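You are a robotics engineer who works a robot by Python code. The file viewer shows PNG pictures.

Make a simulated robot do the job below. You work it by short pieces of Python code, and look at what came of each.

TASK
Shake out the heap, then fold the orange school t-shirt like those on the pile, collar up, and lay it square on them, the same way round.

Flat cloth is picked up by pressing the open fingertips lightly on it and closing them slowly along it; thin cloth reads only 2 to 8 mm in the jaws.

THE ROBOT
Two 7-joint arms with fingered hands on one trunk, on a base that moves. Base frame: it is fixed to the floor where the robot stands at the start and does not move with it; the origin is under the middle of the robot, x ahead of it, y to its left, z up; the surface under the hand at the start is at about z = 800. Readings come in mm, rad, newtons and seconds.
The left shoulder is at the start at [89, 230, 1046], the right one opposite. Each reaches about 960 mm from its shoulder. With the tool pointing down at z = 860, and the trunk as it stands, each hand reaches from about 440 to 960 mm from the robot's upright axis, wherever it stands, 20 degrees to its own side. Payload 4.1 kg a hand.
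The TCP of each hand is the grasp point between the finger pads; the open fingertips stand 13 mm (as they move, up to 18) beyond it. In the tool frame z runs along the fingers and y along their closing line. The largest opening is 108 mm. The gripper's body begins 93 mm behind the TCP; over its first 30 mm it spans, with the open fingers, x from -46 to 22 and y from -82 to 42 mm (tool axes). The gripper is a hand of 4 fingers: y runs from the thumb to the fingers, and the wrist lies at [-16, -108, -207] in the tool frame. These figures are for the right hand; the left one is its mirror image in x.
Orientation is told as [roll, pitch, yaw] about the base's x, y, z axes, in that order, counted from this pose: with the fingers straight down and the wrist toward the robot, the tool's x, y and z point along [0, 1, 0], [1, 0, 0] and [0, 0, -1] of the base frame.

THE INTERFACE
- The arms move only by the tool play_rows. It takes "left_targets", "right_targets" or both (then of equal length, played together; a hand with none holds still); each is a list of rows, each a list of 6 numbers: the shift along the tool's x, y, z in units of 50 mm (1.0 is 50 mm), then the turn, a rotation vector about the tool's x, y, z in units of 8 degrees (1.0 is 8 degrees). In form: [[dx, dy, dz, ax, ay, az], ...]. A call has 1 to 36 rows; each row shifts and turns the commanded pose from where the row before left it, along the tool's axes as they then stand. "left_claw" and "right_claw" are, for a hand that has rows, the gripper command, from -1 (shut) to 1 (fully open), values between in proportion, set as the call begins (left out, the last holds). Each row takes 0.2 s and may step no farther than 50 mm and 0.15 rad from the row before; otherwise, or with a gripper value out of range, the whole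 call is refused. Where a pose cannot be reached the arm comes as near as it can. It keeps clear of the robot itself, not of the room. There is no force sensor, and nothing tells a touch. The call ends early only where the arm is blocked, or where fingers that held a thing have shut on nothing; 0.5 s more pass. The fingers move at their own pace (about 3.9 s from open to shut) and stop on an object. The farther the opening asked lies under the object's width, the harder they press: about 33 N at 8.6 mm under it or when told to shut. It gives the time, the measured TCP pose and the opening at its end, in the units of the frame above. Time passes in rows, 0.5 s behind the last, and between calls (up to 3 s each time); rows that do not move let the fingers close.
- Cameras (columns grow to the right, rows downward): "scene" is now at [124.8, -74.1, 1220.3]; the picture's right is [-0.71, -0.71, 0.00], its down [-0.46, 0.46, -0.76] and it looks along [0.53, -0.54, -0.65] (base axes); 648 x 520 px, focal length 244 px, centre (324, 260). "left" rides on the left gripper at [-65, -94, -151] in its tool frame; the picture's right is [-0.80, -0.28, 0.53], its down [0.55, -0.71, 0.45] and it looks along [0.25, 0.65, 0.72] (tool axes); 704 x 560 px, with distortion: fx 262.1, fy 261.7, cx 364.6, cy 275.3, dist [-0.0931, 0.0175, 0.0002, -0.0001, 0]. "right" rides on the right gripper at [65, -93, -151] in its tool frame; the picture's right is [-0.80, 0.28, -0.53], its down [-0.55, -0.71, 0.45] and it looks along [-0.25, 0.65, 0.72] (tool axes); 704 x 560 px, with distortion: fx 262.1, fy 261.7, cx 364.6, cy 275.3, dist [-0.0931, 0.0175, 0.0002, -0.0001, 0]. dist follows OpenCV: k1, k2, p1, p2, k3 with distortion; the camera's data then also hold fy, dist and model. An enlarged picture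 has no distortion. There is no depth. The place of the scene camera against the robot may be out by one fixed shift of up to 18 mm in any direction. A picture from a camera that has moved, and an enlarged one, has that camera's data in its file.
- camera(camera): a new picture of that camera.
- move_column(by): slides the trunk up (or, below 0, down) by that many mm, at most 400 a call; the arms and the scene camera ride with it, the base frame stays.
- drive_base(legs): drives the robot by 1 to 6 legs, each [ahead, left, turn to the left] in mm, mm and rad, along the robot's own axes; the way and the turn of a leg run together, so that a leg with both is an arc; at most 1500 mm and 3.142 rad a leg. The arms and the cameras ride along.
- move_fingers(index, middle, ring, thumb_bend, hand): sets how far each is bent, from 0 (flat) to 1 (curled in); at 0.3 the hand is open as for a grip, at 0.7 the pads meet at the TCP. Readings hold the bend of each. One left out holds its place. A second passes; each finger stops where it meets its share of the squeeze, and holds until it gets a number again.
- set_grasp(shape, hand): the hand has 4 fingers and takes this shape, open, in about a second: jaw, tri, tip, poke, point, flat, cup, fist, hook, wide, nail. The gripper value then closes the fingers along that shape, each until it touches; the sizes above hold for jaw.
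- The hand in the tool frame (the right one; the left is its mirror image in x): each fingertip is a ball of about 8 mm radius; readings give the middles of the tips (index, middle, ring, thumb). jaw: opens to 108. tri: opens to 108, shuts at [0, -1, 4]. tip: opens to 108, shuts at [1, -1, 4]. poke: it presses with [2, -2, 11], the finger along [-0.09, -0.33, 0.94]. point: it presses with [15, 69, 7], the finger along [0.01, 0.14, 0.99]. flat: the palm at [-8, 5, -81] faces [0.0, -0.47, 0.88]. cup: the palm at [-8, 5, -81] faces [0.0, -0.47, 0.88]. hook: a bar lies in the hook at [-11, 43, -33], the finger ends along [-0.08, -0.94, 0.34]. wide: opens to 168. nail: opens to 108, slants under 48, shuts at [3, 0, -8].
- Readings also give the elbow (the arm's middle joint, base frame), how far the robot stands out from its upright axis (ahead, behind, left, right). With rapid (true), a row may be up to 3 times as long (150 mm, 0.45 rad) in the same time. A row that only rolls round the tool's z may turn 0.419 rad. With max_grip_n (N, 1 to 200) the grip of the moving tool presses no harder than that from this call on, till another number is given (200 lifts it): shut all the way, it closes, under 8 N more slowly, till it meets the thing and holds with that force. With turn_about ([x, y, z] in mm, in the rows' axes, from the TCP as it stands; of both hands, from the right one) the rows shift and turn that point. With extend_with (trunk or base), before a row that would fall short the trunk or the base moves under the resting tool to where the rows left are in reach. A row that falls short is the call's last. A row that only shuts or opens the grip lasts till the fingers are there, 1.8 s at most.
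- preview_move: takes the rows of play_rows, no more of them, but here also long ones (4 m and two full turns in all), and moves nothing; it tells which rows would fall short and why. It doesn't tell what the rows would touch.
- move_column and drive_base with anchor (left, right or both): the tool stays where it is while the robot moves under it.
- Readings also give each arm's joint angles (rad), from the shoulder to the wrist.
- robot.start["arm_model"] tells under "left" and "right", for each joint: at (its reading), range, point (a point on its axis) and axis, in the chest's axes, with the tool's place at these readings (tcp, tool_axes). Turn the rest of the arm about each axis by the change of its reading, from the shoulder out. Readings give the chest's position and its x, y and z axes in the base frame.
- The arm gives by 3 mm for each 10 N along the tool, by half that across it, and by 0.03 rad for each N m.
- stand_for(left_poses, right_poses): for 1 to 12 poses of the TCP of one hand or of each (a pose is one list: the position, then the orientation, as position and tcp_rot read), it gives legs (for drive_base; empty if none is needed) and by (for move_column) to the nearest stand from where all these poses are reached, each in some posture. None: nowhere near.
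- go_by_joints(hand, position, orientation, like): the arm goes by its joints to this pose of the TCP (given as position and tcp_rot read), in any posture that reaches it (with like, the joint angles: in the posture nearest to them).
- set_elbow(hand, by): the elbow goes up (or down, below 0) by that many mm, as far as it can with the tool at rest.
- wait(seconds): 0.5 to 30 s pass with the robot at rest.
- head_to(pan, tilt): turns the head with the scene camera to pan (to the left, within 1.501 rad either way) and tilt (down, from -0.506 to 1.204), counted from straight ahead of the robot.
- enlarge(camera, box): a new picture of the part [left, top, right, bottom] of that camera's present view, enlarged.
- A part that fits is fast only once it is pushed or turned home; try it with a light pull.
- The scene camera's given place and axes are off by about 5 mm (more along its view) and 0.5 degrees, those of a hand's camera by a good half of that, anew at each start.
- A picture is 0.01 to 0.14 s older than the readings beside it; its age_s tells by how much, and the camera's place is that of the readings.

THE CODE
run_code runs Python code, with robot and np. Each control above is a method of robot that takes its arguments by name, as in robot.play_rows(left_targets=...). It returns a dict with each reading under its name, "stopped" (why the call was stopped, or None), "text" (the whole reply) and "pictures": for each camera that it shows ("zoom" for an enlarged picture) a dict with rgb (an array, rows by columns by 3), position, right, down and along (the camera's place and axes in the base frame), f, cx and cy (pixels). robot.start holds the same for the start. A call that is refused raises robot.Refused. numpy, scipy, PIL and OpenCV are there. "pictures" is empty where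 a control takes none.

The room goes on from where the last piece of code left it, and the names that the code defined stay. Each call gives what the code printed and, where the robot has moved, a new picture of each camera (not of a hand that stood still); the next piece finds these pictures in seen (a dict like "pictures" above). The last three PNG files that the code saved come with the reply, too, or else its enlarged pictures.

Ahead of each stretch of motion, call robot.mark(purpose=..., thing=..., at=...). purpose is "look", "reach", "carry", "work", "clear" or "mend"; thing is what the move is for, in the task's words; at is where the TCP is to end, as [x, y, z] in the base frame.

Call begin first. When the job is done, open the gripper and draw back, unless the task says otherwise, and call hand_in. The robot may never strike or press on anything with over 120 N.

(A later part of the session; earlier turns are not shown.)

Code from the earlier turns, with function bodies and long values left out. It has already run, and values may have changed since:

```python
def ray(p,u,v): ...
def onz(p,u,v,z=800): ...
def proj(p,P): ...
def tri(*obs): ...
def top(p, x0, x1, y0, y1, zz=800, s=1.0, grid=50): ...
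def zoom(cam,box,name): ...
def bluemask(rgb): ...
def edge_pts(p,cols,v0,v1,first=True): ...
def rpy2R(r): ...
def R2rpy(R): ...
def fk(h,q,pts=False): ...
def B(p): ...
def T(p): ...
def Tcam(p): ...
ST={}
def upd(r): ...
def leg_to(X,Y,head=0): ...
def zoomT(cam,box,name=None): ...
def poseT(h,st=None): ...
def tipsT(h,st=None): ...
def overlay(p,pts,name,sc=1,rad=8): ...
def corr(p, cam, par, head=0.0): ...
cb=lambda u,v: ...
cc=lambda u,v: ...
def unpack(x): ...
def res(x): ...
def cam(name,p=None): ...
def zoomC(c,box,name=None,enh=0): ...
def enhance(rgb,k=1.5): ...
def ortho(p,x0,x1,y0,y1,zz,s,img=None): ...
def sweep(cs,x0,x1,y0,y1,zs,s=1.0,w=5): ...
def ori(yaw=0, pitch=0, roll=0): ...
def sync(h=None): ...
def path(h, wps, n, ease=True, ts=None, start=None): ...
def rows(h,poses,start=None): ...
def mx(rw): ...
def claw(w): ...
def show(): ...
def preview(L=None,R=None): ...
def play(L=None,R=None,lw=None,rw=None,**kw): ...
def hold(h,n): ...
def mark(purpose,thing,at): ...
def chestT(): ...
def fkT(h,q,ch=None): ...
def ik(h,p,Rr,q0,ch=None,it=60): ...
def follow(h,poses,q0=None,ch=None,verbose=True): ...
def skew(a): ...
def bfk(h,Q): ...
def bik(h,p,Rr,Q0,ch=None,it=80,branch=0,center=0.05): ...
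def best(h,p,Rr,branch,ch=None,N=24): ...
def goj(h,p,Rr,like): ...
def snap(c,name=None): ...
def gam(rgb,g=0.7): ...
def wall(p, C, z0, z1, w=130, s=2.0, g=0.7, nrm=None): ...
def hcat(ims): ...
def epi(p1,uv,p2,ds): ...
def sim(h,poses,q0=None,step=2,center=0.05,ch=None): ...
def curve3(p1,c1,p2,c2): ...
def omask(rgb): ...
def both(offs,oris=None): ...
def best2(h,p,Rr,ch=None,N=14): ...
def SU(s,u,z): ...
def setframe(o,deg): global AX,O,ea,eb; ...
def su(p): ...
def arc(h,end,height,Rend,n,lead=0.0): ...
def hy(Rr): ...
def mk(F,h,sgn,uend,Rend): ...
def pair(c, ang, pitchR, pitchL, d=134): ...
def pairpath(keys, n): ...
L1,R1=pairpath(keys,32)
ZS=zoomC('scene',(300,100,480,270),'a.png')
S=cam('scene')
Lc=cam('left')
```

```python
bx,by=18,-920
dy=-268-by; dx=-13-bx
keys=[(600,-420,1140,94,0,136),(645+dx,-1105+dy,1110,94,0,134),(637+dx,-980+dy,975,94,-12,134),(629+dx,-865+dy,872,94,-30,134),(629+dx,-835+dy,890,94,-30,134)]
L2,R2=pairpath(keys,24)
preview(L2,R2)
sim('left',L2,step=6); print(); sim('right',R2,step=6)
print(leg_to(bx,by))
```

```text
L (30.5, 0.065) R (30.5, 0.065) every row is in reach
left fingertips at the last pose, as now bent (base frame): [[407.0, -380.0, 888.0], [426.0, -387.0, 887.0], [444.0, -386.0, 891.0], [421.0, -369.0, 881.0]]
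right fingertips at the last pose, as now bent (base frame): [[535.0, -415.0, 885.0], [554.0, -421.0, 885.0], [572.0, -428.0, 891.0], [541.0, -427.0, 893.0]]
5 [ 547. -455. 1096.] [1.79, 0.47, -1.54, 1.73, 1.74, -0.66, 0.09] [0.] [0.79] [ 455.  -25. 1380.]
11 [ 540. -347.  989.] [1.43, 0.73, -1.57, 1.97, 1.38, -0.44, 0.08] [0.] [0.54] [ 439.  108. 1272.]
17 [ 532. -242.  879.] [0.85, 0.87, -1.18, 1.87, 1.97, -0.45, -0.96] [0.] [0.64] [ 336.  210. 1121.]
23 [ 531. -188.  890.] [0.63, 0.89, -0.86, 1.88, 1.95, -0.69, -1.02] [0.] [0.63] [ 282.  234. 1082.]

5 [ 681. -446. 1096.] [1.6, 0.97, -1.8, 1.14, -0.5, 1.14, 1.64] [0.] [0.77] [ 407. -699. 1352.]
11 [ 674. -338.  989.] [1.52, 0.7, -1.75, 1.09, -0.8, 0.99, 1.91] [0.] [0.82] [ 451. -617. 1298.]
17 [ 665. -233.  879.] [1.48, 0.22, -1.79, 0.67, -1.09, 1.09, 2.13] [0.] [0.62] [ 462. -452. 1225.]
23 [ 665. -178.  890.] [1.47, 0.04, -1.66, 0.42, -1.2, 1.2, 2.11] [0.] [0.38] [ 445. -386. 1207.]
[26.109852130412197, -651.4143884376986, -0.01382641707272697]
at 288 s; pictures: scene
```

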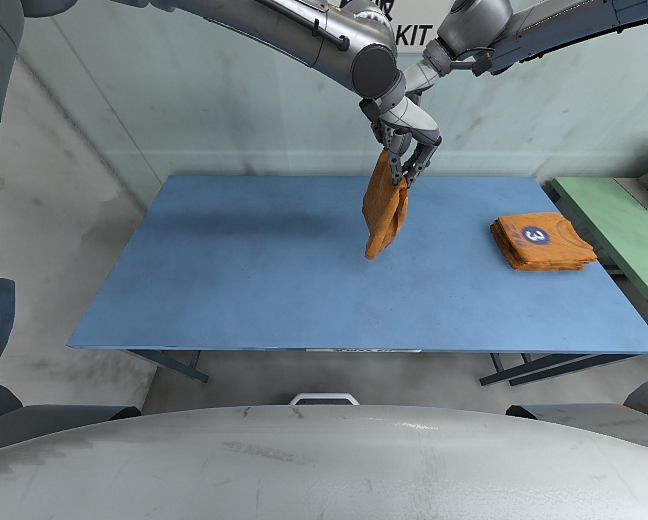

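```python
P0=zoomC('scene',(480,195,610,285),'b.png')
P0L=zoomC('left',(305,165,405,265),'c.png')
mark('carry','folded orange t-shirt to the pile',(700,-1068,1140))
upd(robot.drive_base(legs=[leg_to(18,-920)])); sync()
show()
print(ST['robot x, y, heading'],ST['stopped'])
for h in ('left','right'): print(ST[h+'_fingertips'])
P1=zoomC('scene',(270,140,450,300),'a.png')
```

```text
left [  556.5 -1085.2  1140.3] err [0. 0. 0.] rot err 0.000 w 0.0 q [1.99, 0.58, -1.67, 1.84, 1.97, -0.54, 0.02] elb [ 452.3 -667.9 1460. ]
right [  692.4 -1078.3  1141. ] err [0. 0. 0.] rot err 0.000 w 0.0 q [1.97, 0.91, -2.34, 1.32, -0.03, 1.0, 1.45] elb [  414.7 -1315.3  1455. ]
t 292.6 chest [  22.4 -925.1 1265. ]
[-336.5, -859.8, -0.399] None
[[-10.0, 4.6, 4.7], [11.1, 5.7, 6.3], [28.3, 1.4, 0.0], [-0.3, -11.2, 4.1]]
[[10.6, 3.3, 5.0], [-8.7, 3.8, 4.8], [-28.1, 0.1, 0.2], [0.9, -8.6, 2.6]]
at 293 s; pictures: scene, right, left, b.png, c.png, a.png
```

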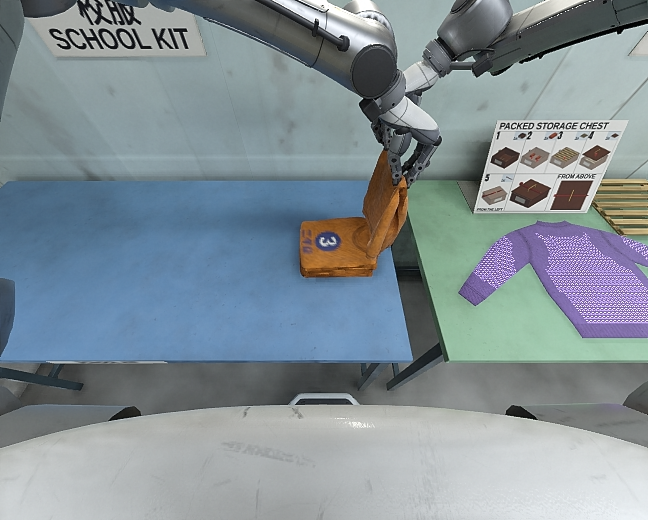

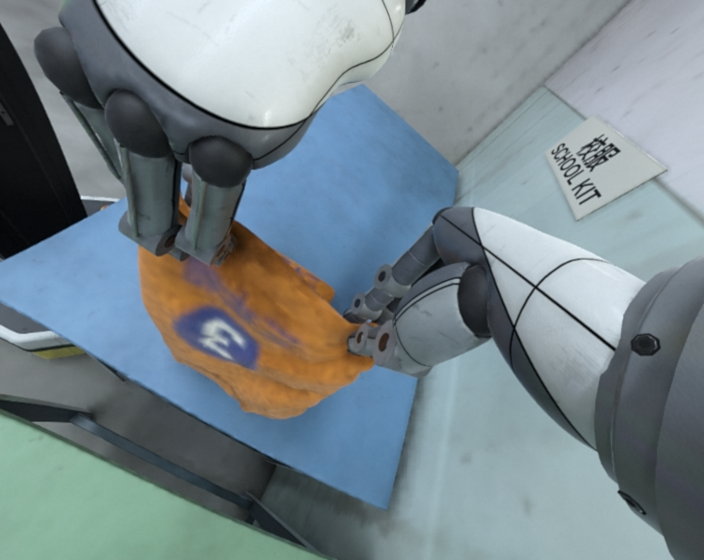

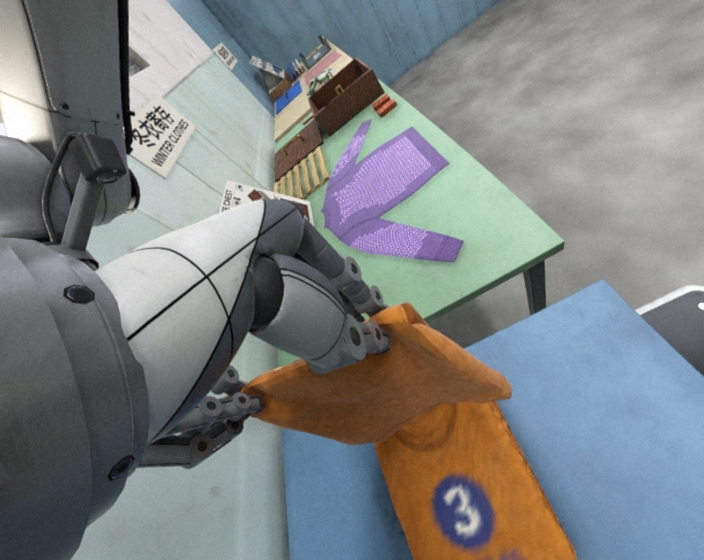

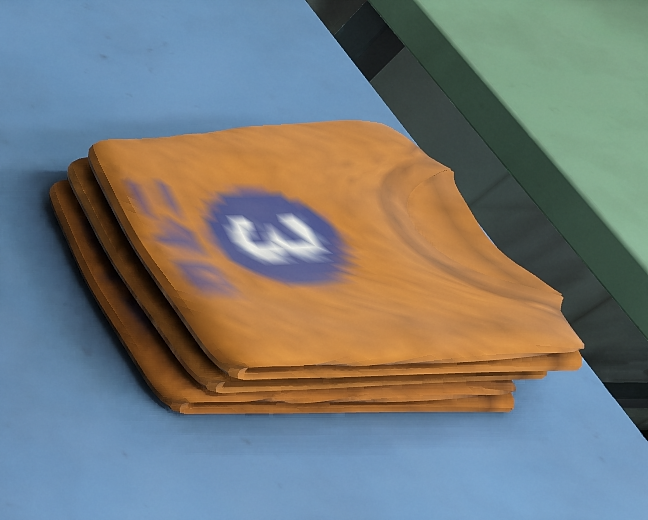

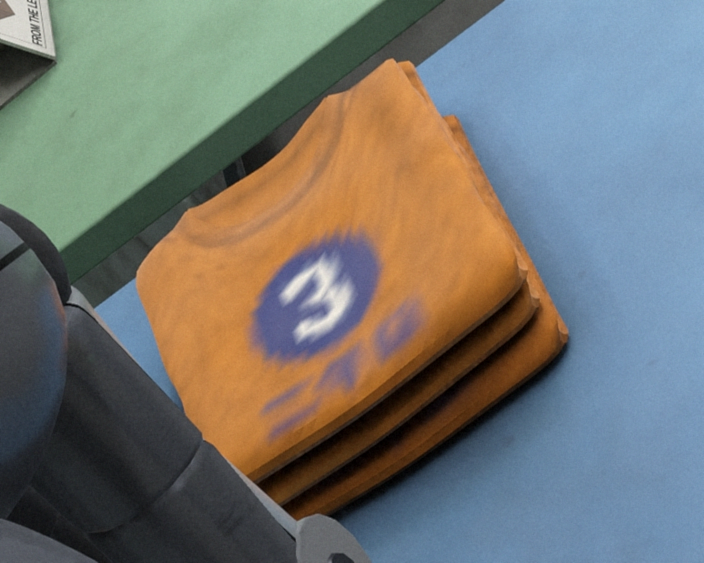

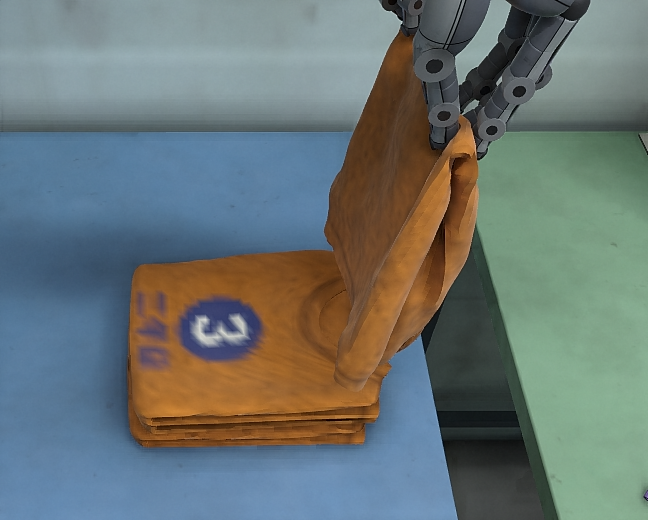

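```python
Lc=cam('left')
print('3',tri((P0,277,236),(P1,220,329),(P0L,318,297)), tri((P1,220,329),(Lc,465,510)))
print('near fold',tri((P0,233,368),(P1,140,417),(P0L,520,270)))
print('far fold',tri((P0,97,143),(P1,138,265)))
print('near sh',tri((P0,583,348),(P1,378,403),(P0L,392,60)))
print('near col',tri((P0,562,297),(P0L,328,97)))
print('far col',tri((P0,453,172),(P0L,189,209)))
top(P1,470,800,-1160,-800,zz=852,s=1.8,grid=50).save('a.png')
ZL=zoomC('left',(230,280,600,560),'b.png')
ZR=zoomC('right',(120,200,400,440),'c.png')
```

```text
3 (array([ 631.9, -939.7,  859.8]), [0.5, 1.0, 1.4]) (array([ 625.1, -939.1,  866.5]), [0.2, 0.2])
near fold (array([ 531.7, -866.9,  857.7]), [1.7, 0.3, 2.0])
far fold (array([ 713.3, -857. ,  861.1]), [0.6, 0.6])
near sh (array([  545.8, -1081.1,   859. ]), [1.1, 1.2, 2.2])
near col (array([  591.8, -1106. ,   850.5]), [1.9, 1.9])
far col (array([  697.9, -1097.6,   852. ]), [2.1, 2.1])
at 294 s; pictures: a.png, b.png, c.png
```

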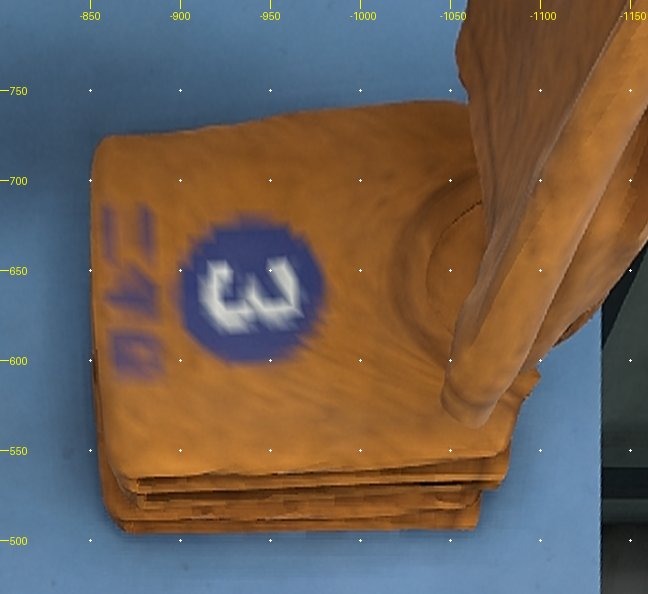

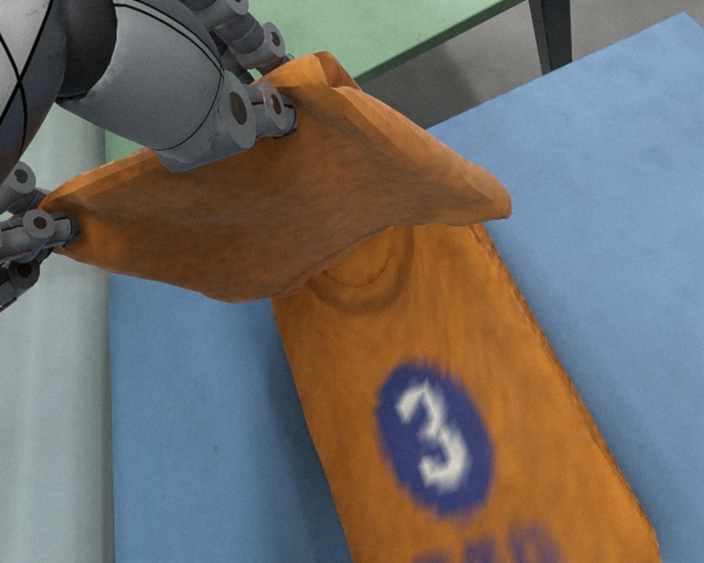

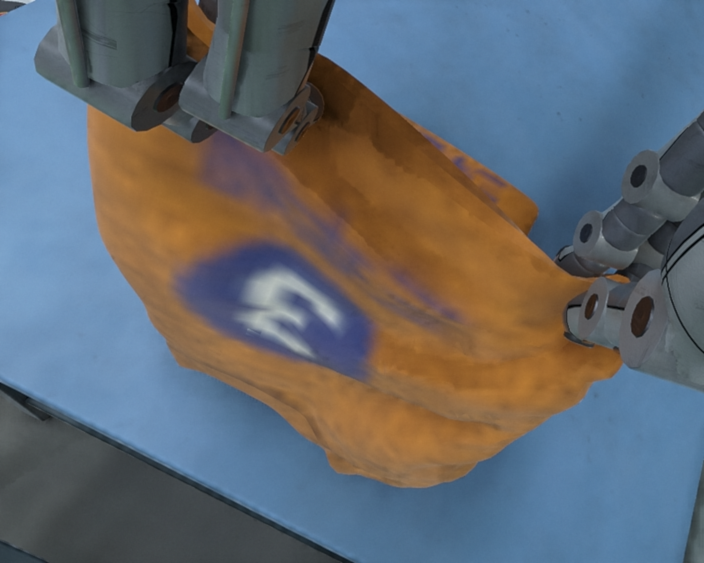

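```python
for z in (940,920,900,880):
    a=onz(ZR,183,365,z=z); b=onz(ZR,340,470,z=z); c=onz(ZR,430,487,z=z)
    print(z,np.round(a),np.round(b),np.round(c),round(np.linalg.norm(np.array(a)-b)), np.round(proj(P1,a)),np.round(proj(P1,b)))
print('hem near',tri((P1,348,387),(ZL,510,212)))
print('hem far',tri((P1,326,235),(ZL,232,301)))
print('top near',tri((P1,463,117),(ZL,322,53)))
P2=zoomC('scene',(355,170,425,270),'a.png')
```

```text
940 [  586. -1121.   940.] [  680. -1128.   940.] [  728. -1115.   940.] 94 [[436. 309.]] [[427. 231.]]
920 [  583. -1118.   920.] [  683. -1126.   920.] [  733. -1112.   920.] 100 [[428. 326.]] [[419. 244.]]
900 [  581. -1115.   900.] [  685. -1123.   900.] [  738. -1109.   900.] 105 [[420. 343.]] [[411. 257.]]
880 [  578. -1112.   880.] [  688. -1121.   880.] [  744. -1106.   880.] 110 [[412. 359.]] [[404. 270.]]
hem near (array([  501.9, -1037.3,   944.5]), [0.8, 0.8])
hem far (array([  825.5, -1069.5,   794.2]), [2.2, 2.2])
top near (array([  515.7, -1065.7,  1180.6]), [0.9, 0.9])
at 294 s; pictures: a.png
```

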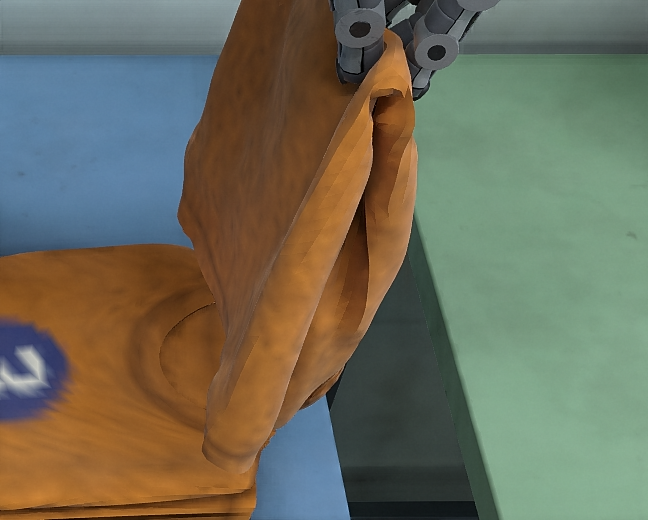

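```python
print('tables',[np.round(onz(cam('scene'),*uv,z=801)) for uv in ((413,360),(398,281),(447,360),(425,270))])
for z in (990,970,950,930):
    print(z,[tuple(np.round(onz(ZL,*uv,z=z))[:2]) for uv in ((510,212),(450,224),(390,227),(330,265),(290,295),(232,301))])
for z in (990,970,950,930):
    print(z,[tuple(np.round(onz(P2,*uv,z=z))[:2]) for uv in ((235,470),(203,450),(222,335),(195,255),(178,215),(186,150))])
```

```text
tables [array([  290., -1150.,   801.]), array([  520., -1153.,   801.]), array([  290., -1236.,   801.]), array([  560., -1246.,   801.])]
990 [(np.float64(500.0), np.float64(-1032.0)), (np.float64(533.0), np.float64(-1037.0)), (np.float64(567.0), np.float64(-1048.0)), (np.float64(614.0), np.float64(-1040.0)), (np.float64(647.0), np.float64(-1033.0)), (np.float64(693.0), np.float64(-1042.0))]
970 [(np.float64(501.0), np.float64(-1035.0)), (np.float64(536.0), np.float64(-1040.0)), (np.float64(572.0), np.float64(-1051.0)), (np.float64(622.0), np.float64(-1043.0)), (np.float64(658.0), np.float64(-1035.0)), (np.float64(706.0), np.float64(-1045.0))]
950 [(np.float64(502.0), np.float64(-1037.0)), (np.float64(539.0), np.float64(-1043.0)), (np.float64(578.0), np.float64(-1055.0)), (np.float64(630.0), np.float64(-1046.0)), (np.float64(668.0), np.float64(-1038.0)), (np.float64(720.0), np.float64(-1048.0))]
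930 [(np.float64(502.0), np.float64(-1040.0)), (np.float64(542.0), np.float64(-1046.0)), (np.float64(583.0), np.float64(-1058.0)), (np.float64(639.0), np.float64(-1049.0)), (np.float64(679.0), np.float64(-1040.0)), (np.float64(733.0), np.float64(-1051.0))]
990 [(np.float64(466.0), np.float64(-1039.0)), (np.float64(477.0), np.float64(-1026.0)), (np.float64(545.0), np.float64(-1042.0)), (np.float64(598.0), np.float64(-1035.0)), (np.float64(627.0), np.float64(-1029.0)), (np.float64(676.0), np.float64(-1038.0))]
970 [(np.float64(480.0), np.float64(-1044.0)), (np.float64(492.0), np.float64(-1030.0)), (np.float64(562.0), np.float64(-1047.0)), (np.float64(618.0), np.float64(-1039.0)), (np.float64(647.0), np.float64(-1033.0)), (np.float64(699.0), np.float64(-1043.0))]
950 [(np.float64(494.0), np.float64(-1049.0)), (np.float64(506.0), np.float64(-1035.0)), (np.float64(580.0), np.float64(-1052.0)), (np.float64(637.0), np.float64(-1044.0)), (np.float64(668.0), np.float64(-1038.0)), (np.float64(722.0), np.float64(-1047.0))]
930 [(np.float64(508.0), np.float64(-1054.0)), (np.float64(520.0), np.float64(-1039.0)), (np.float64(597.0), np.float64(-1057.0)), (np.float64(657.0), np.float64(-1049.0)), (np.float64(689.0), np.float64(-1042.0)), (np.float64(745.0), np.float64(-1052.0))]
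at 294 s; pictures: none, as the robot has not moved
```

```python
keys=[(624.5,-1081.7,1140.5,92.9,0,136),(631,-1128,1112,94,0,136),(637,-1146,1062,94,-2,136),(638,-1132,1036,94,-4,136),(637,-1085,1033,94,-7,136),(634,-1015,1030,94,-12,136)]
L2,R2=pairpath(keys,28)
for a,b in list(zip(L2,R2))[::3]: print(np.round(a[0]),np.round(b[0]))
preview(L2,R2)
sim('left',L2,step=7); print(); sim('right',R2,step=7)
```

```text
[  557. -1086.  1140.] [  693. -1079.  1140.]
[  558. -1101.  1135.] [  694. -1093.  1135.]
[  561. -1124.  1121.] [  697. -1115.  1121.]
[  566. -1142.  1095.] [  701. -1133.  1095.]
[  569. -1150.  1056.] [  705. -1140.  1056.]
[  570. -1122.  1034.] [  706. -1113.  1034.]
[  569. -1081.  1033.] [  705. -1072.  1033.]
[  568. -1050.  1031.] [  703. -1040.  1031.]
[  567. -1028.  1030.] [  702. -1018.  1030.]
[  566. -1020.  1030.] [  702. -1010.  1030.]
L (16.0, 0.017) R (16.0, 0.017) every row is in reach
left fingertips at the last pose, as now bent (base frame): [[123.0, -1161.0, 1026.0], [143.0, -1168.0, 1024.0], [161.0, -1169.0, 1030.0], [137.0, -1149.0, 1024.0]]
right fingertips at the last pose, as now bent (base frame): [[254.0, -1195.0, 1024.0], [273.0, -1202.0, 1024.0], [290.0, -1210.0, 1030.0], [259.0, -1210.0, 1029.0]]
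6 [  561. -1124.  1121.] [1.82, 0.47, -1.5, 1.74, 1.74, -0.69, 0.14] [0.] [0.77] [ 482. -689. 1392.]
13 [  570. -1143.  1041.] [1.62, 0.39, -1.5, 1.7, 1.49, -0.65, 0.18] [0.] [0.79] [ 495. -695. 1307.]
20 [  568. -1059.  1032.] [1.45, 0.62, -1.43, 1.92, 1.38, -0.6, 0.15] [0.] [0.6] [ 483. -591. 1270.]
27 [  566. -1020.  1030.] [1.36, 0.72, -1.37, 2.0, 1.38, -0.6, 0.07] [0.] [0.52] [ 466. -545. 1250.]

6 [  697. -1115.  1121.] [1.62, 1.01, -1.76, 1.16, -0.53, 1.17, 1.67] [0.] [0.81] [  422. -1369.  1362.]
13 [  706. -1134.  1041.] [1.45, 0.96, -1.64, 1.09, -0.7, 1.16, 1.66] [0.] [0.84] [  430. -1369.  1305.]
20 [  704. -1050.  1032.] [1.49, 0.81, -1.61, 1.1, -0.86, 1.12, 1.88] [0.] [0.89] [  459. -1317.  1303.]
27 [  702. -1010.  1030.] [1.51, 0.72, -1.59, 1.08, -0.94, 1.12, 1.98] [0.] [0.88] [  472. -1286.  1302.]
at 294 s; pictures: scene
```

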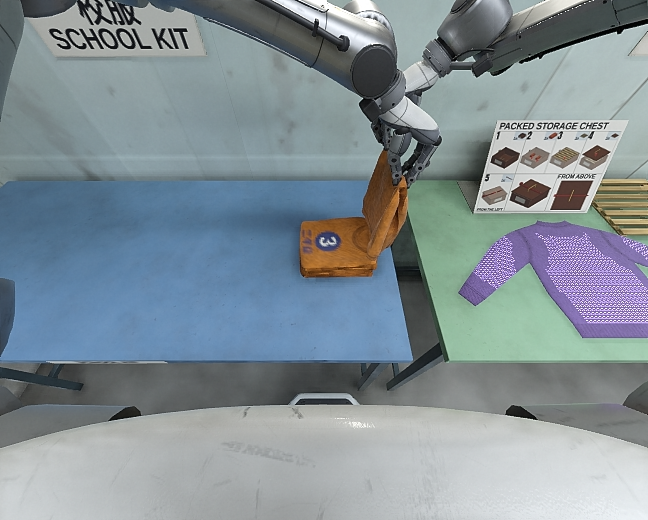

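```python
mark('carry','folded orange t-shirt onto the pile',(693,-855,876))
r=play(L2,R2)
show()
ZS=zoomC('scene',(280,160,430,300),'a.png')
ZL=zoomC('left',(230,260,640,560),'b.png')
ZR=zoomC('right',(100,200,420,500),'c.png')
for h in ('left','right'): print(ST[h+'_fingertips'])
```

```text
left [  567.1 -1019.6  1029.9] err [ 1.   0.1 -0.1] rot err 0.005 w 0.0 q [1.78, 0.71, -1.96, 1.99, 1.19, -0.07, 0.47] elb [ 465.8 -593.1 1391. ]
right [  701.8 -1009.4  1029.8] err [-0.1  0.8 -0.2] rot err 0.005 w 0.0 q [1.8, 0.69, -2.2, 1.19, -0.34, 0.88, 1.7] elb [  465.1 -1251.2  1390. ]
t 300.8 chest [  22.8 -924.  1265.5]
[[-10.0, 5.5, 5.2], [10.7, 5.6, 7.0], [28.3, 1.4, 0.0], [-1.7, -11.3, 3.5]]
[[10.6, 3.3, 5.0], [-8.7, 3.8, 4.8], [-28.1, 0.1, 0.2], [0.9, -8.6, 2.6]]
at 301 s; pictures: scene, right, left, a.png, b.png, c.png
```

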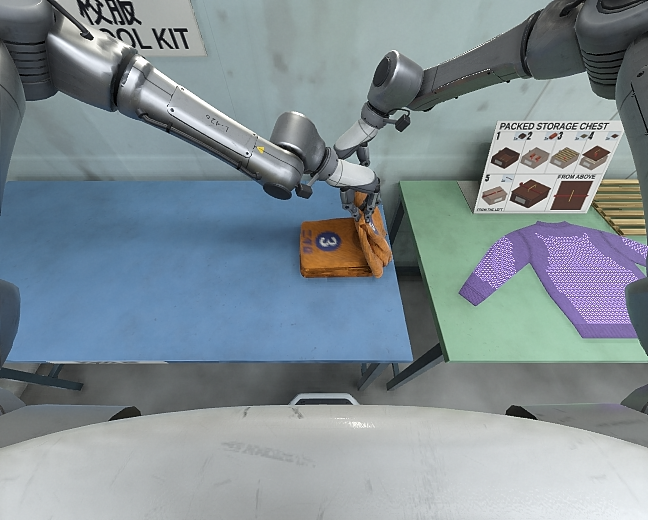

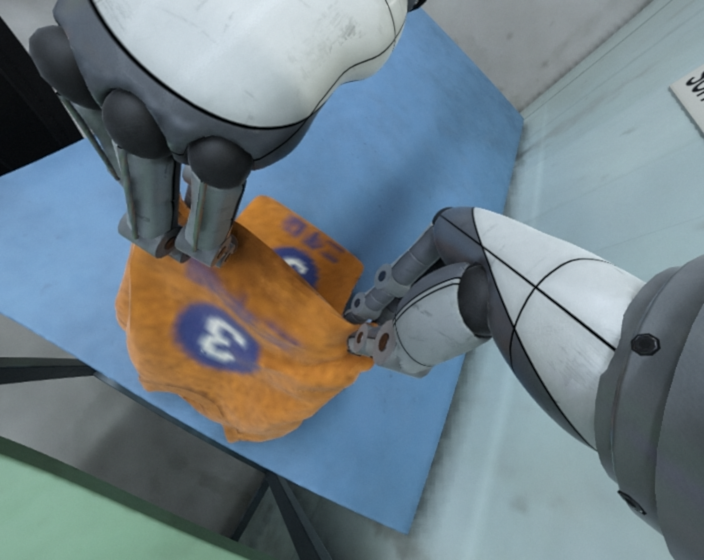

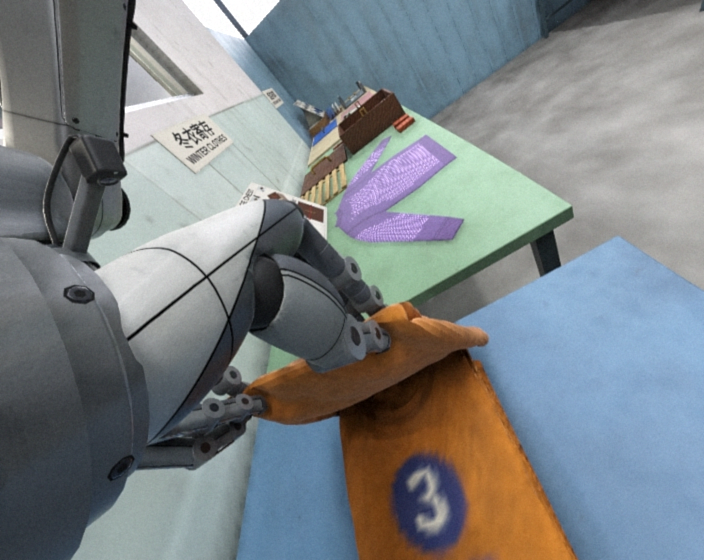

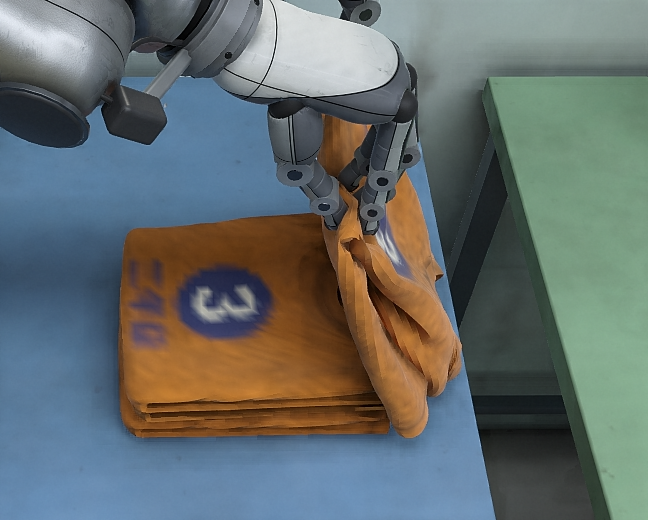

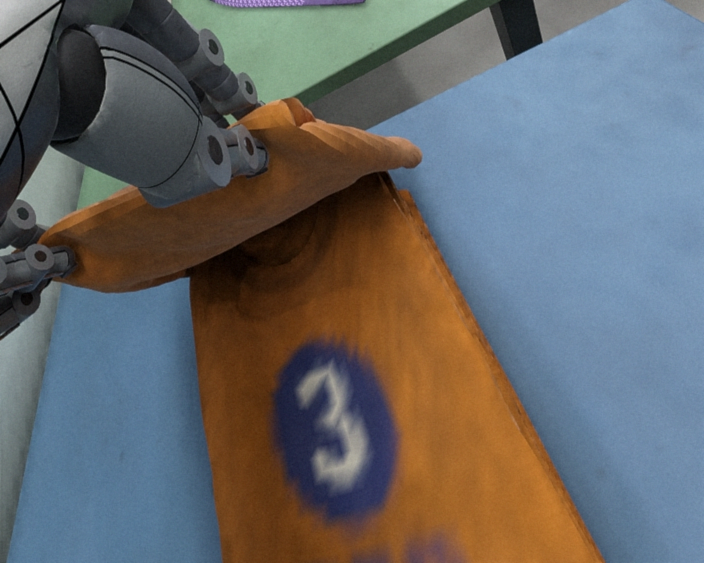

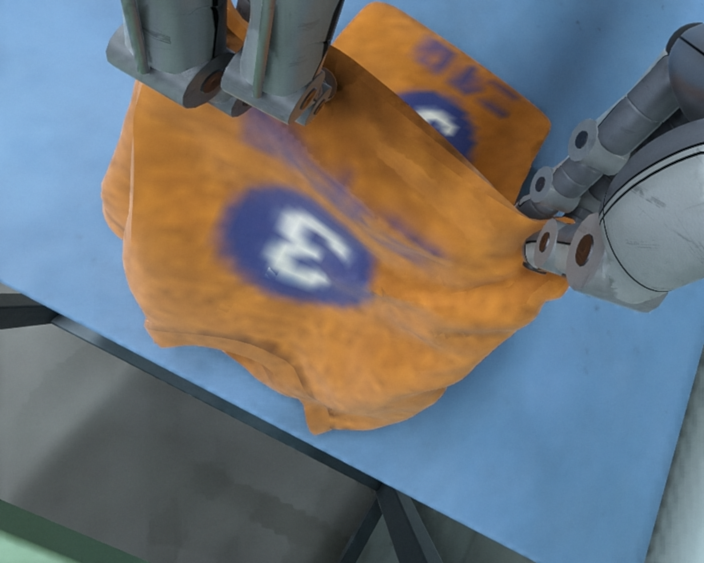

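```python
print('hem near',tri((ZS,410,436),(ZL,420,155),(ZR,104,205)))
print('col near',tri((ZS,460,372),(ZR,158,345)))
print('col far',tri((ZS,443,276),(ZR,315,434)))
print('pile near fold',tri((ZS,135,402),(ZR,380,5)),'far',tri((ZS,133,230),(ZR,549,125)))
print('pile 3',tri((ZS,224,302),(ZL,336,430)))
for z in (850,835): print([np.round(onz(ZR,*uv,z=z)) for uv in ((125,270),(400,422),(445,390))])
```

```text
hem near (array([  512.2, -1086.6,   832.9]), [2.8, 3.4, 2.6])
col near (array([  589.2, -1140.2,   814.9]), [1.1, 1.1])
col far (array([  704.3, -1144.8,   807.2]), [1.2, 1.2])
pile near fold (array([ 538.9, -865.9,  848.8]), [1.7, 1.7]) far (array([ 719. , -857.8,  855.7]), [1.0, 1.0])
pile 3 (array([ 628.9, -936.2,  860.7]), [2.9, 2.9])
[array([  553., -1110.,   850.]), array([  741., -1110.,   850.]), array([  758., -1081.,   850.])]
[array([  549., -1112.,   835.]), array([  745., -1112.,   835.]), array([  763., -1082.,   835.])]
at 301 s; pictures: none, as the robot has not moved
```

```python
keys=[(634,-1015,1030,94,-12,136),(632,-935,975,94,-20,137),(630,-872,915,94,-30,138),(629,-851,888,94,-35,138)]
L3,R3=pairpath(keys,20)
preview(L3,R3)
sim('left',L3,step=5); print(); sim('right',R3,step=5)
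```

```text
L (16.4, 0.032) R (16.4, 0.032) every row is in reach
left fingertips at the last pose, as now bent (base frame): [[180.0, -1009.0, 887.0], [199.0, -1017.0, 886.0], [218.0, -1015.0, 888.0], [193.0, -998.0, 878.0]]
right fingertips at the last pose, as now bent (base frame): [[312.0, -1045.0, 881.0], [331.0, -1051.0, 881.0], [348.0, -1057.0, 888.0], [318.0, -1057.0, 890.0]]
4 [ 565. -990. 1012.] [1.66, 0.78, -1.89, 2.02, 1.28, -0.09, 0.28] [0.] [0.49] [ 465. -552. 1353.]
9 [ 563. -930.  967.] [1.57, 0.89, -2.02, 2.03, 1.24, 0.14, 0.14] [0.] [0.48] [ 448. -507. 1328.]
14 [ 561. -876.  914.] [1.33, 0.96, -2.02, 1.9, 0.84, 0.39, 0.31] [0.] [0.55] [ 419. -458. 1259.]
19 [ 560. -856.  888.] [1.13, 0.98, -1.88, 1.77, 0.58, 0.51, 0.45] [0.] [0.68] [ 393. -437. 1203.]

4 [ 701. -981. 1012.] [1.64, 0.64, -1.87, 1.08, -0.73, 0.99, 1.94] [0.] [0.69] [  482. -1245.  1333.]
9 [ 700. -920.  967.] [1.58, 0.43, -1.79, 0.9, -0.94, 1.06, 2.09] [0.] [0.78] [  495. -1174.  1290.]
14 [ 699. -867.  914.] [1.52, 0.15, -1.75, 0.57, -1.1, 1.18, 2.12] [0.] [0.54] [  485. -1079.  1237.]
19 [ 698. -846.  888.] [1.47, -0.05, -1.7, 0.25, -1.22, 1.27, 2.05] [0.] [0.22] [  458. -1014.  1200.]
at 301 s; pictures: scene
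```

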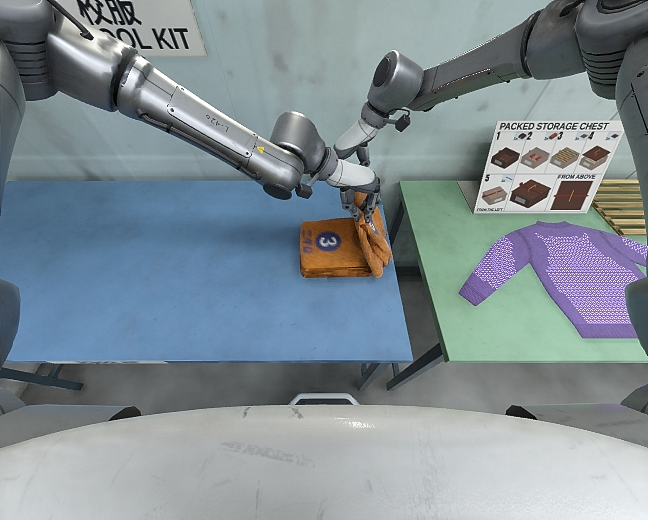

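```python
keys=[(634,-1015,1030,94,-12,136),(632,-935,975,94,-18,137),(630,-872,915,94,-24,138),(629,-851,888,94,-26,138)]
L3,R3=pairpath(keys,20)
L4,R4=pairpath([(629,-851,888,94,-26,138),(628,-835,884,94,-24,138),(627,-822,915,94,-15,138)],8)
preview(L3+L4,R3+R4)
sim('right',R3+R4,step=4)
```

```text
L (16.3, 0.041) R (16.3, 0.041) every row is in reach
left fingertips at the last pose, as now bent (base frame): [[189.0, -981.0, 912.0], [209.0, -989.0, 910.0], [227.0, -988.0, 915.0], [203.0, -968.0, 908.0]]
right fingertips at the last pose, as now bent (base frame): [[322.0, -1015.0, 909.0], [340.0, -1022.0, 909.0], [358.0, -1030.0, 915.0], [327.0, -1030.0, 914.0]]
3 [ 701. -991. 1018.] [1.66, 0.67, -1.9, 1.1, -0.68, 0.98, 1.9] [0.] [0.66] [  478. -1255.  1341.]
7 [ 701. -946.  987.] [1.59, 0.54, -1.8, 1.0, -0.85, 1.02, 2.02] [0.] [0.76] [  490. -1213.  1306.]
11 [ 700. -897.  946.] [1.55, 0.36, -1.76, 0.82, -0.97, 1.06, 2.09] [0.] [0.76] [  495. -1152.  1268.]
15 [ 699. -860.  906.] [1.49, 0.18, -1.71, 0.61, -1.08, 1.12, 2.09] [0.] [0.57] [  486. -1094.  1228.]
19 [ 698. -846.  888.] [1.45, 0.1, -1.66, 0.49, -1.15, 1.15, 2.07] [0.] [0.45] [  477. -1068.  1207.]
23 [ 696. -825.  887.] [1.43, 0.07, -1.58, 0.45, -1.17, 1.14, 2.04] [0.] [0.41] [  473. -1061.  1198.]
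27 [ 696. -817.  915.] [1.42, 0.17, -1.49, 0.59, -1.15, 1.1, 2.06] [0.] [0.56] [  483. -1095.  1207.]
at 301 s; pictures: scene
```

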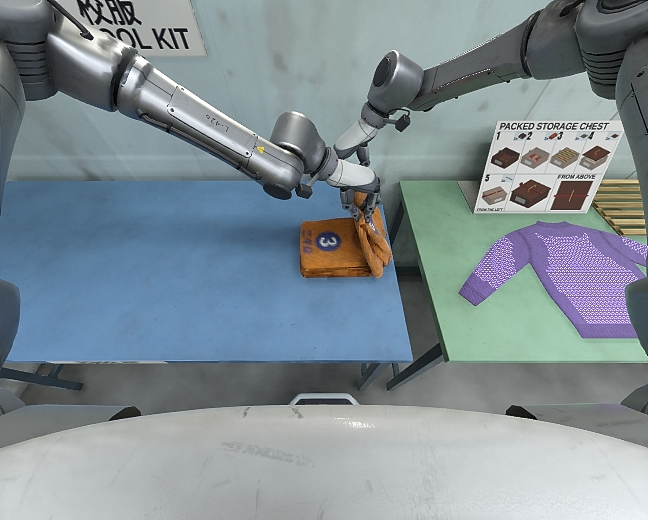

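```python
keys=[(634,-1015,1030,94,-12,136),(633,-940,978,94,-18,137),(631,-882,922,94,-24,138),(630,-862,896,94,-26,138)]
L3,R3=pairpath(keys,18)
r=play(L3,R3)
show()
ZS=zoomC('scene',(270,180,410,300),'a.png')
snap('left','b.png')
ZR=zoomC('right',(0,220,420,560),'c.png')
for h in ('left','right'): print(ST[h+'_fingertips'])
```

```text
left [ 560.7 -866.1  895.1] err [-0.4  0.7 -0.9] rot err 0.005 w 0.0 q [1.44, 0.92, -2.16, 1.92, 1.03, 0.4, 0.16] elb [ 430.3 -481.1 1286. ]
right [ 699.2 -854.5  896. ] err [0.4 2.7 0. ] rot err 0.001 w 0.0 q [1.61, 0.13, -2.15, 0.63, -0.61, 0.99, 2.01] elb [  480.7 -1071.7  1256.1]
t 305.2 chest [  22.5 -922.1 1265. ]
[[-10.6, 6.9, 5.9], [10.7, 5.6, 7.0], [28.3, 1.4, 0.0], [-1.2, -9.9, 4.5]]
[[10.6, 3.3, 5.0], [-8.7, 3.8, 4.8], [-28.1, 0.1, 0.2], [0.9, -8.6, 2.6]]
at 305 s; pictures: scene, right, left, a.png, b.png, c.png
```

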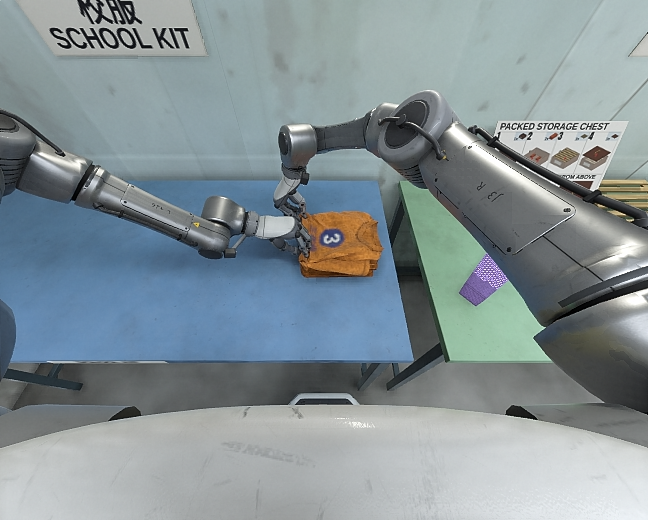

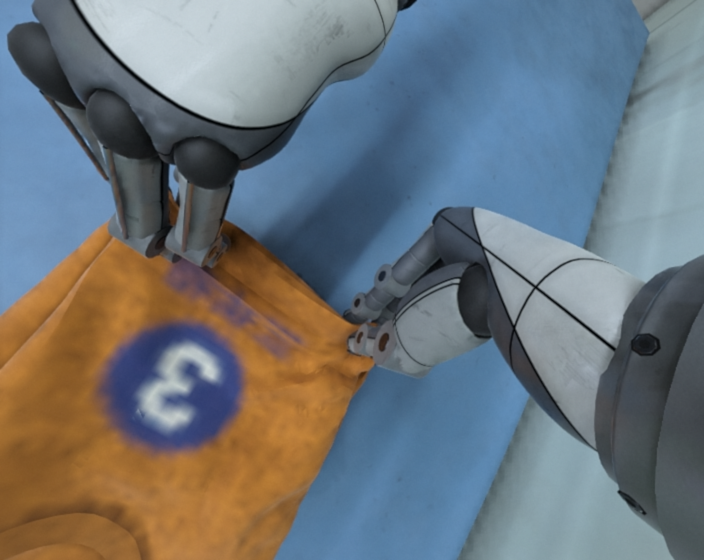

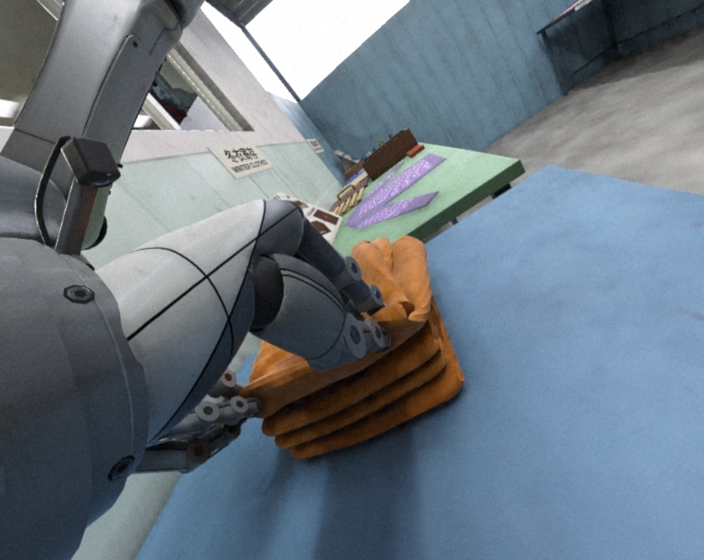

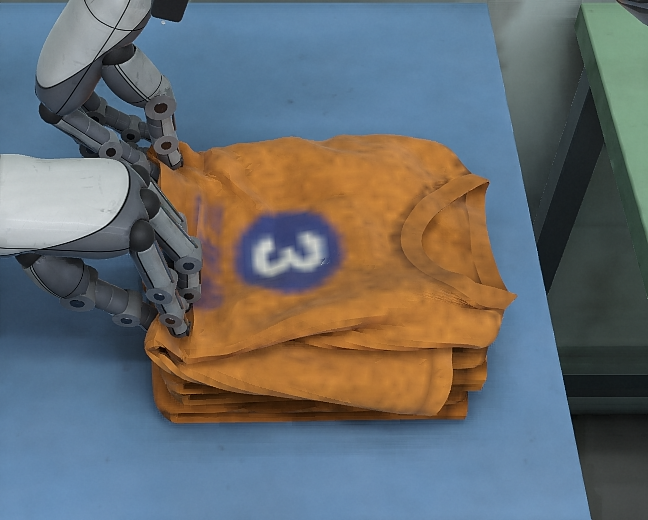

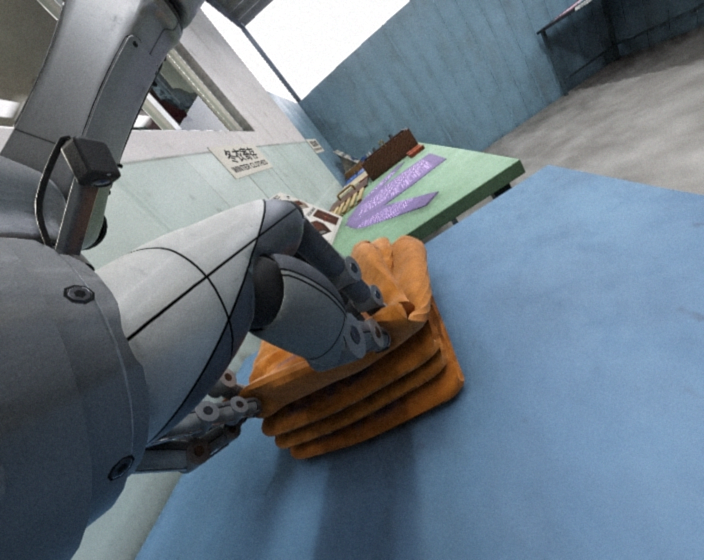

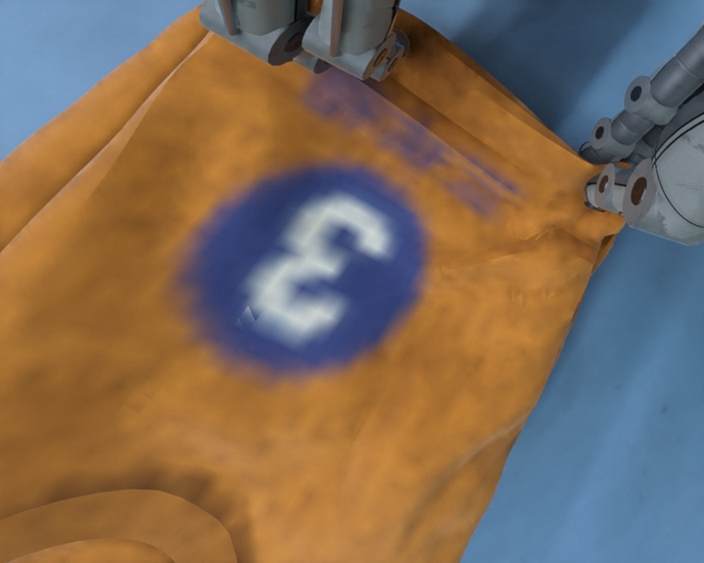

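```python
Lc=cam('left'); Rc=cam('right')
ZL=zoomC('left',(330,215,480,400),'b.png')
print('3',tri((ZS,289,251),(ZR,308,268)))
print('hem near',tri((ZS,440,412),(Lc,420,240)))
for z in (865,875,885):
    print(z,'collar',[np.round(onz(ZS,*uv,z=z)[:2]) for uv in ((516,298),(489,181))],'hem',np.round(onz(ZS,435,413,z=z)[:2]),'near sh',np.round(onz(ZS,488,345,z=z)[:2]),'far',np.round(onz(ZS,400,135,z=z)[:2]))
from PIL import ImageDraw
def topo(pic,zz,name):
    im=top(pic,470,800,-1160,-800,zz=zz,s=1.8,grid=50).convert('RGB')
    d=ImageDraw.Draw(im)
    P=[(531,-865),(720,-853),(742,-1070),(698,-1098),(592,-1104),(545,-1082),(531,-865)]
    d.line([((-800-y)*1.8,(800-x)*1.8) for x,y in P],fill=(0,255,0),width=1)
    im.save(name)
topo(ZS,880,'a.png')
```

```text
3 (array([ 622.4, -949. ,  885.5]), [0.2, 0.2])
hem near (array([  509.7, -1046.6,   857.1]), [1.4, 1.4])
865 collar [array([  596., -1108.]), array([  708., -1104.])] hem [  502. -1041.] near sh [  556. -1083.] far [  758. -1040.]
875 collar [array([  589., -1104.]), array([  699., -1100.])] hem [  496. -1039.] near sh [  549. -1080.] far [  748. -1038.]
885 collar [array([  581., -1101.]), array([  689., -1097.])] hem [  490. -1037.] near sh [  542. -1077.] far [  737. -1036.]
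at 305 s; pictures: b.png, a.png
```

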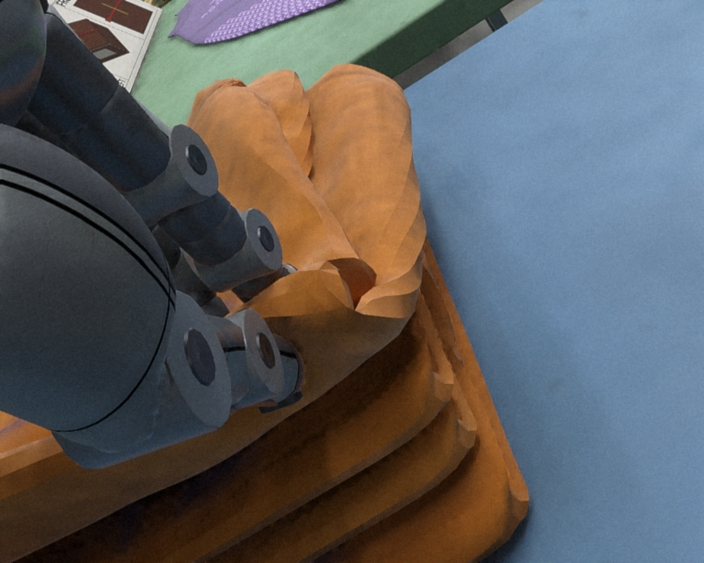

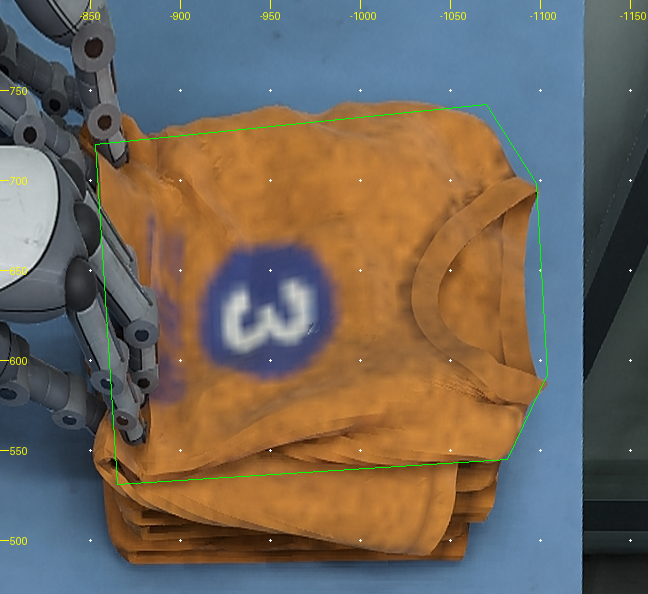

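```python
L4,R4=pairpath([(630,-862,896,94,-26,138),(630,-857,889,94,-26,138),(630,-855,883,94,-26,138)],4)
r=play(L4,R4)
mark('clear','orange t-shirt on the pile',(697,-815,925))
keys=[(630,-855,883,94,-26,138),(629.5,-843,882,94,-26,138)]
La,Ra=pairpath(keys,4)
Lb,Rb=pairpath([(629.5,-843,882,94,-26,138),(629,-834,895,94,-23,138),(628,-818,930,94,-12,138)],7)
preview(La+Lb,Ra+Rb)
r=play(La+Lb,Ra+Rb,lw=24,rw=24)
show()
ZS=zoomC('scene',(285,195,395,290),'a.png')
ZL=zoomC('left',(230,200,500,480),'b.png')
ZR=zoomC('right',(0,220,420,560),'c.png')
```

```text
L (11.5, 0.053) R (11.5, 0.053) every row is in reach
left fingertips at the last pose, as now bent (base frame): [[192.0, -978.0, 925.0], [211.0, -984.0, 924.0], [230.0, -984.0, 930.0], [205.0, -965.0, 924.0]]
right fingertips at the last pose, as now bent (base frame): [[324.0, -1011.0, 924.0], [343.0, -1018.0, 923.0], [360.0, -1026.0, 930.0], [329.0, -1027.0, 929.0]]
left [ 559.3 -823.1  929.9] err [ 0.1 -0.3 -0.1] rot err 0.005 w 26.6 q [1.68, 0.97, -2.33, 2.02, 0.94, 0.25, 0.34] elb [ 424.1 -487.  1367. ]
right [ 697.3 -811.   930. ] err [ 0.5  2.2 -0. ] rot err 0.004 w 24.0 q [1.59, 0.21, -1.99, 0.72, -0.55, 0.9, 1.93] elb [  486.  -1097.6  1263. ]
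t 310.4 chest [  22.6 -922.2 1264.9]
at 310 s; pictures: scene, right, left, a.png, b.png, c.png
```

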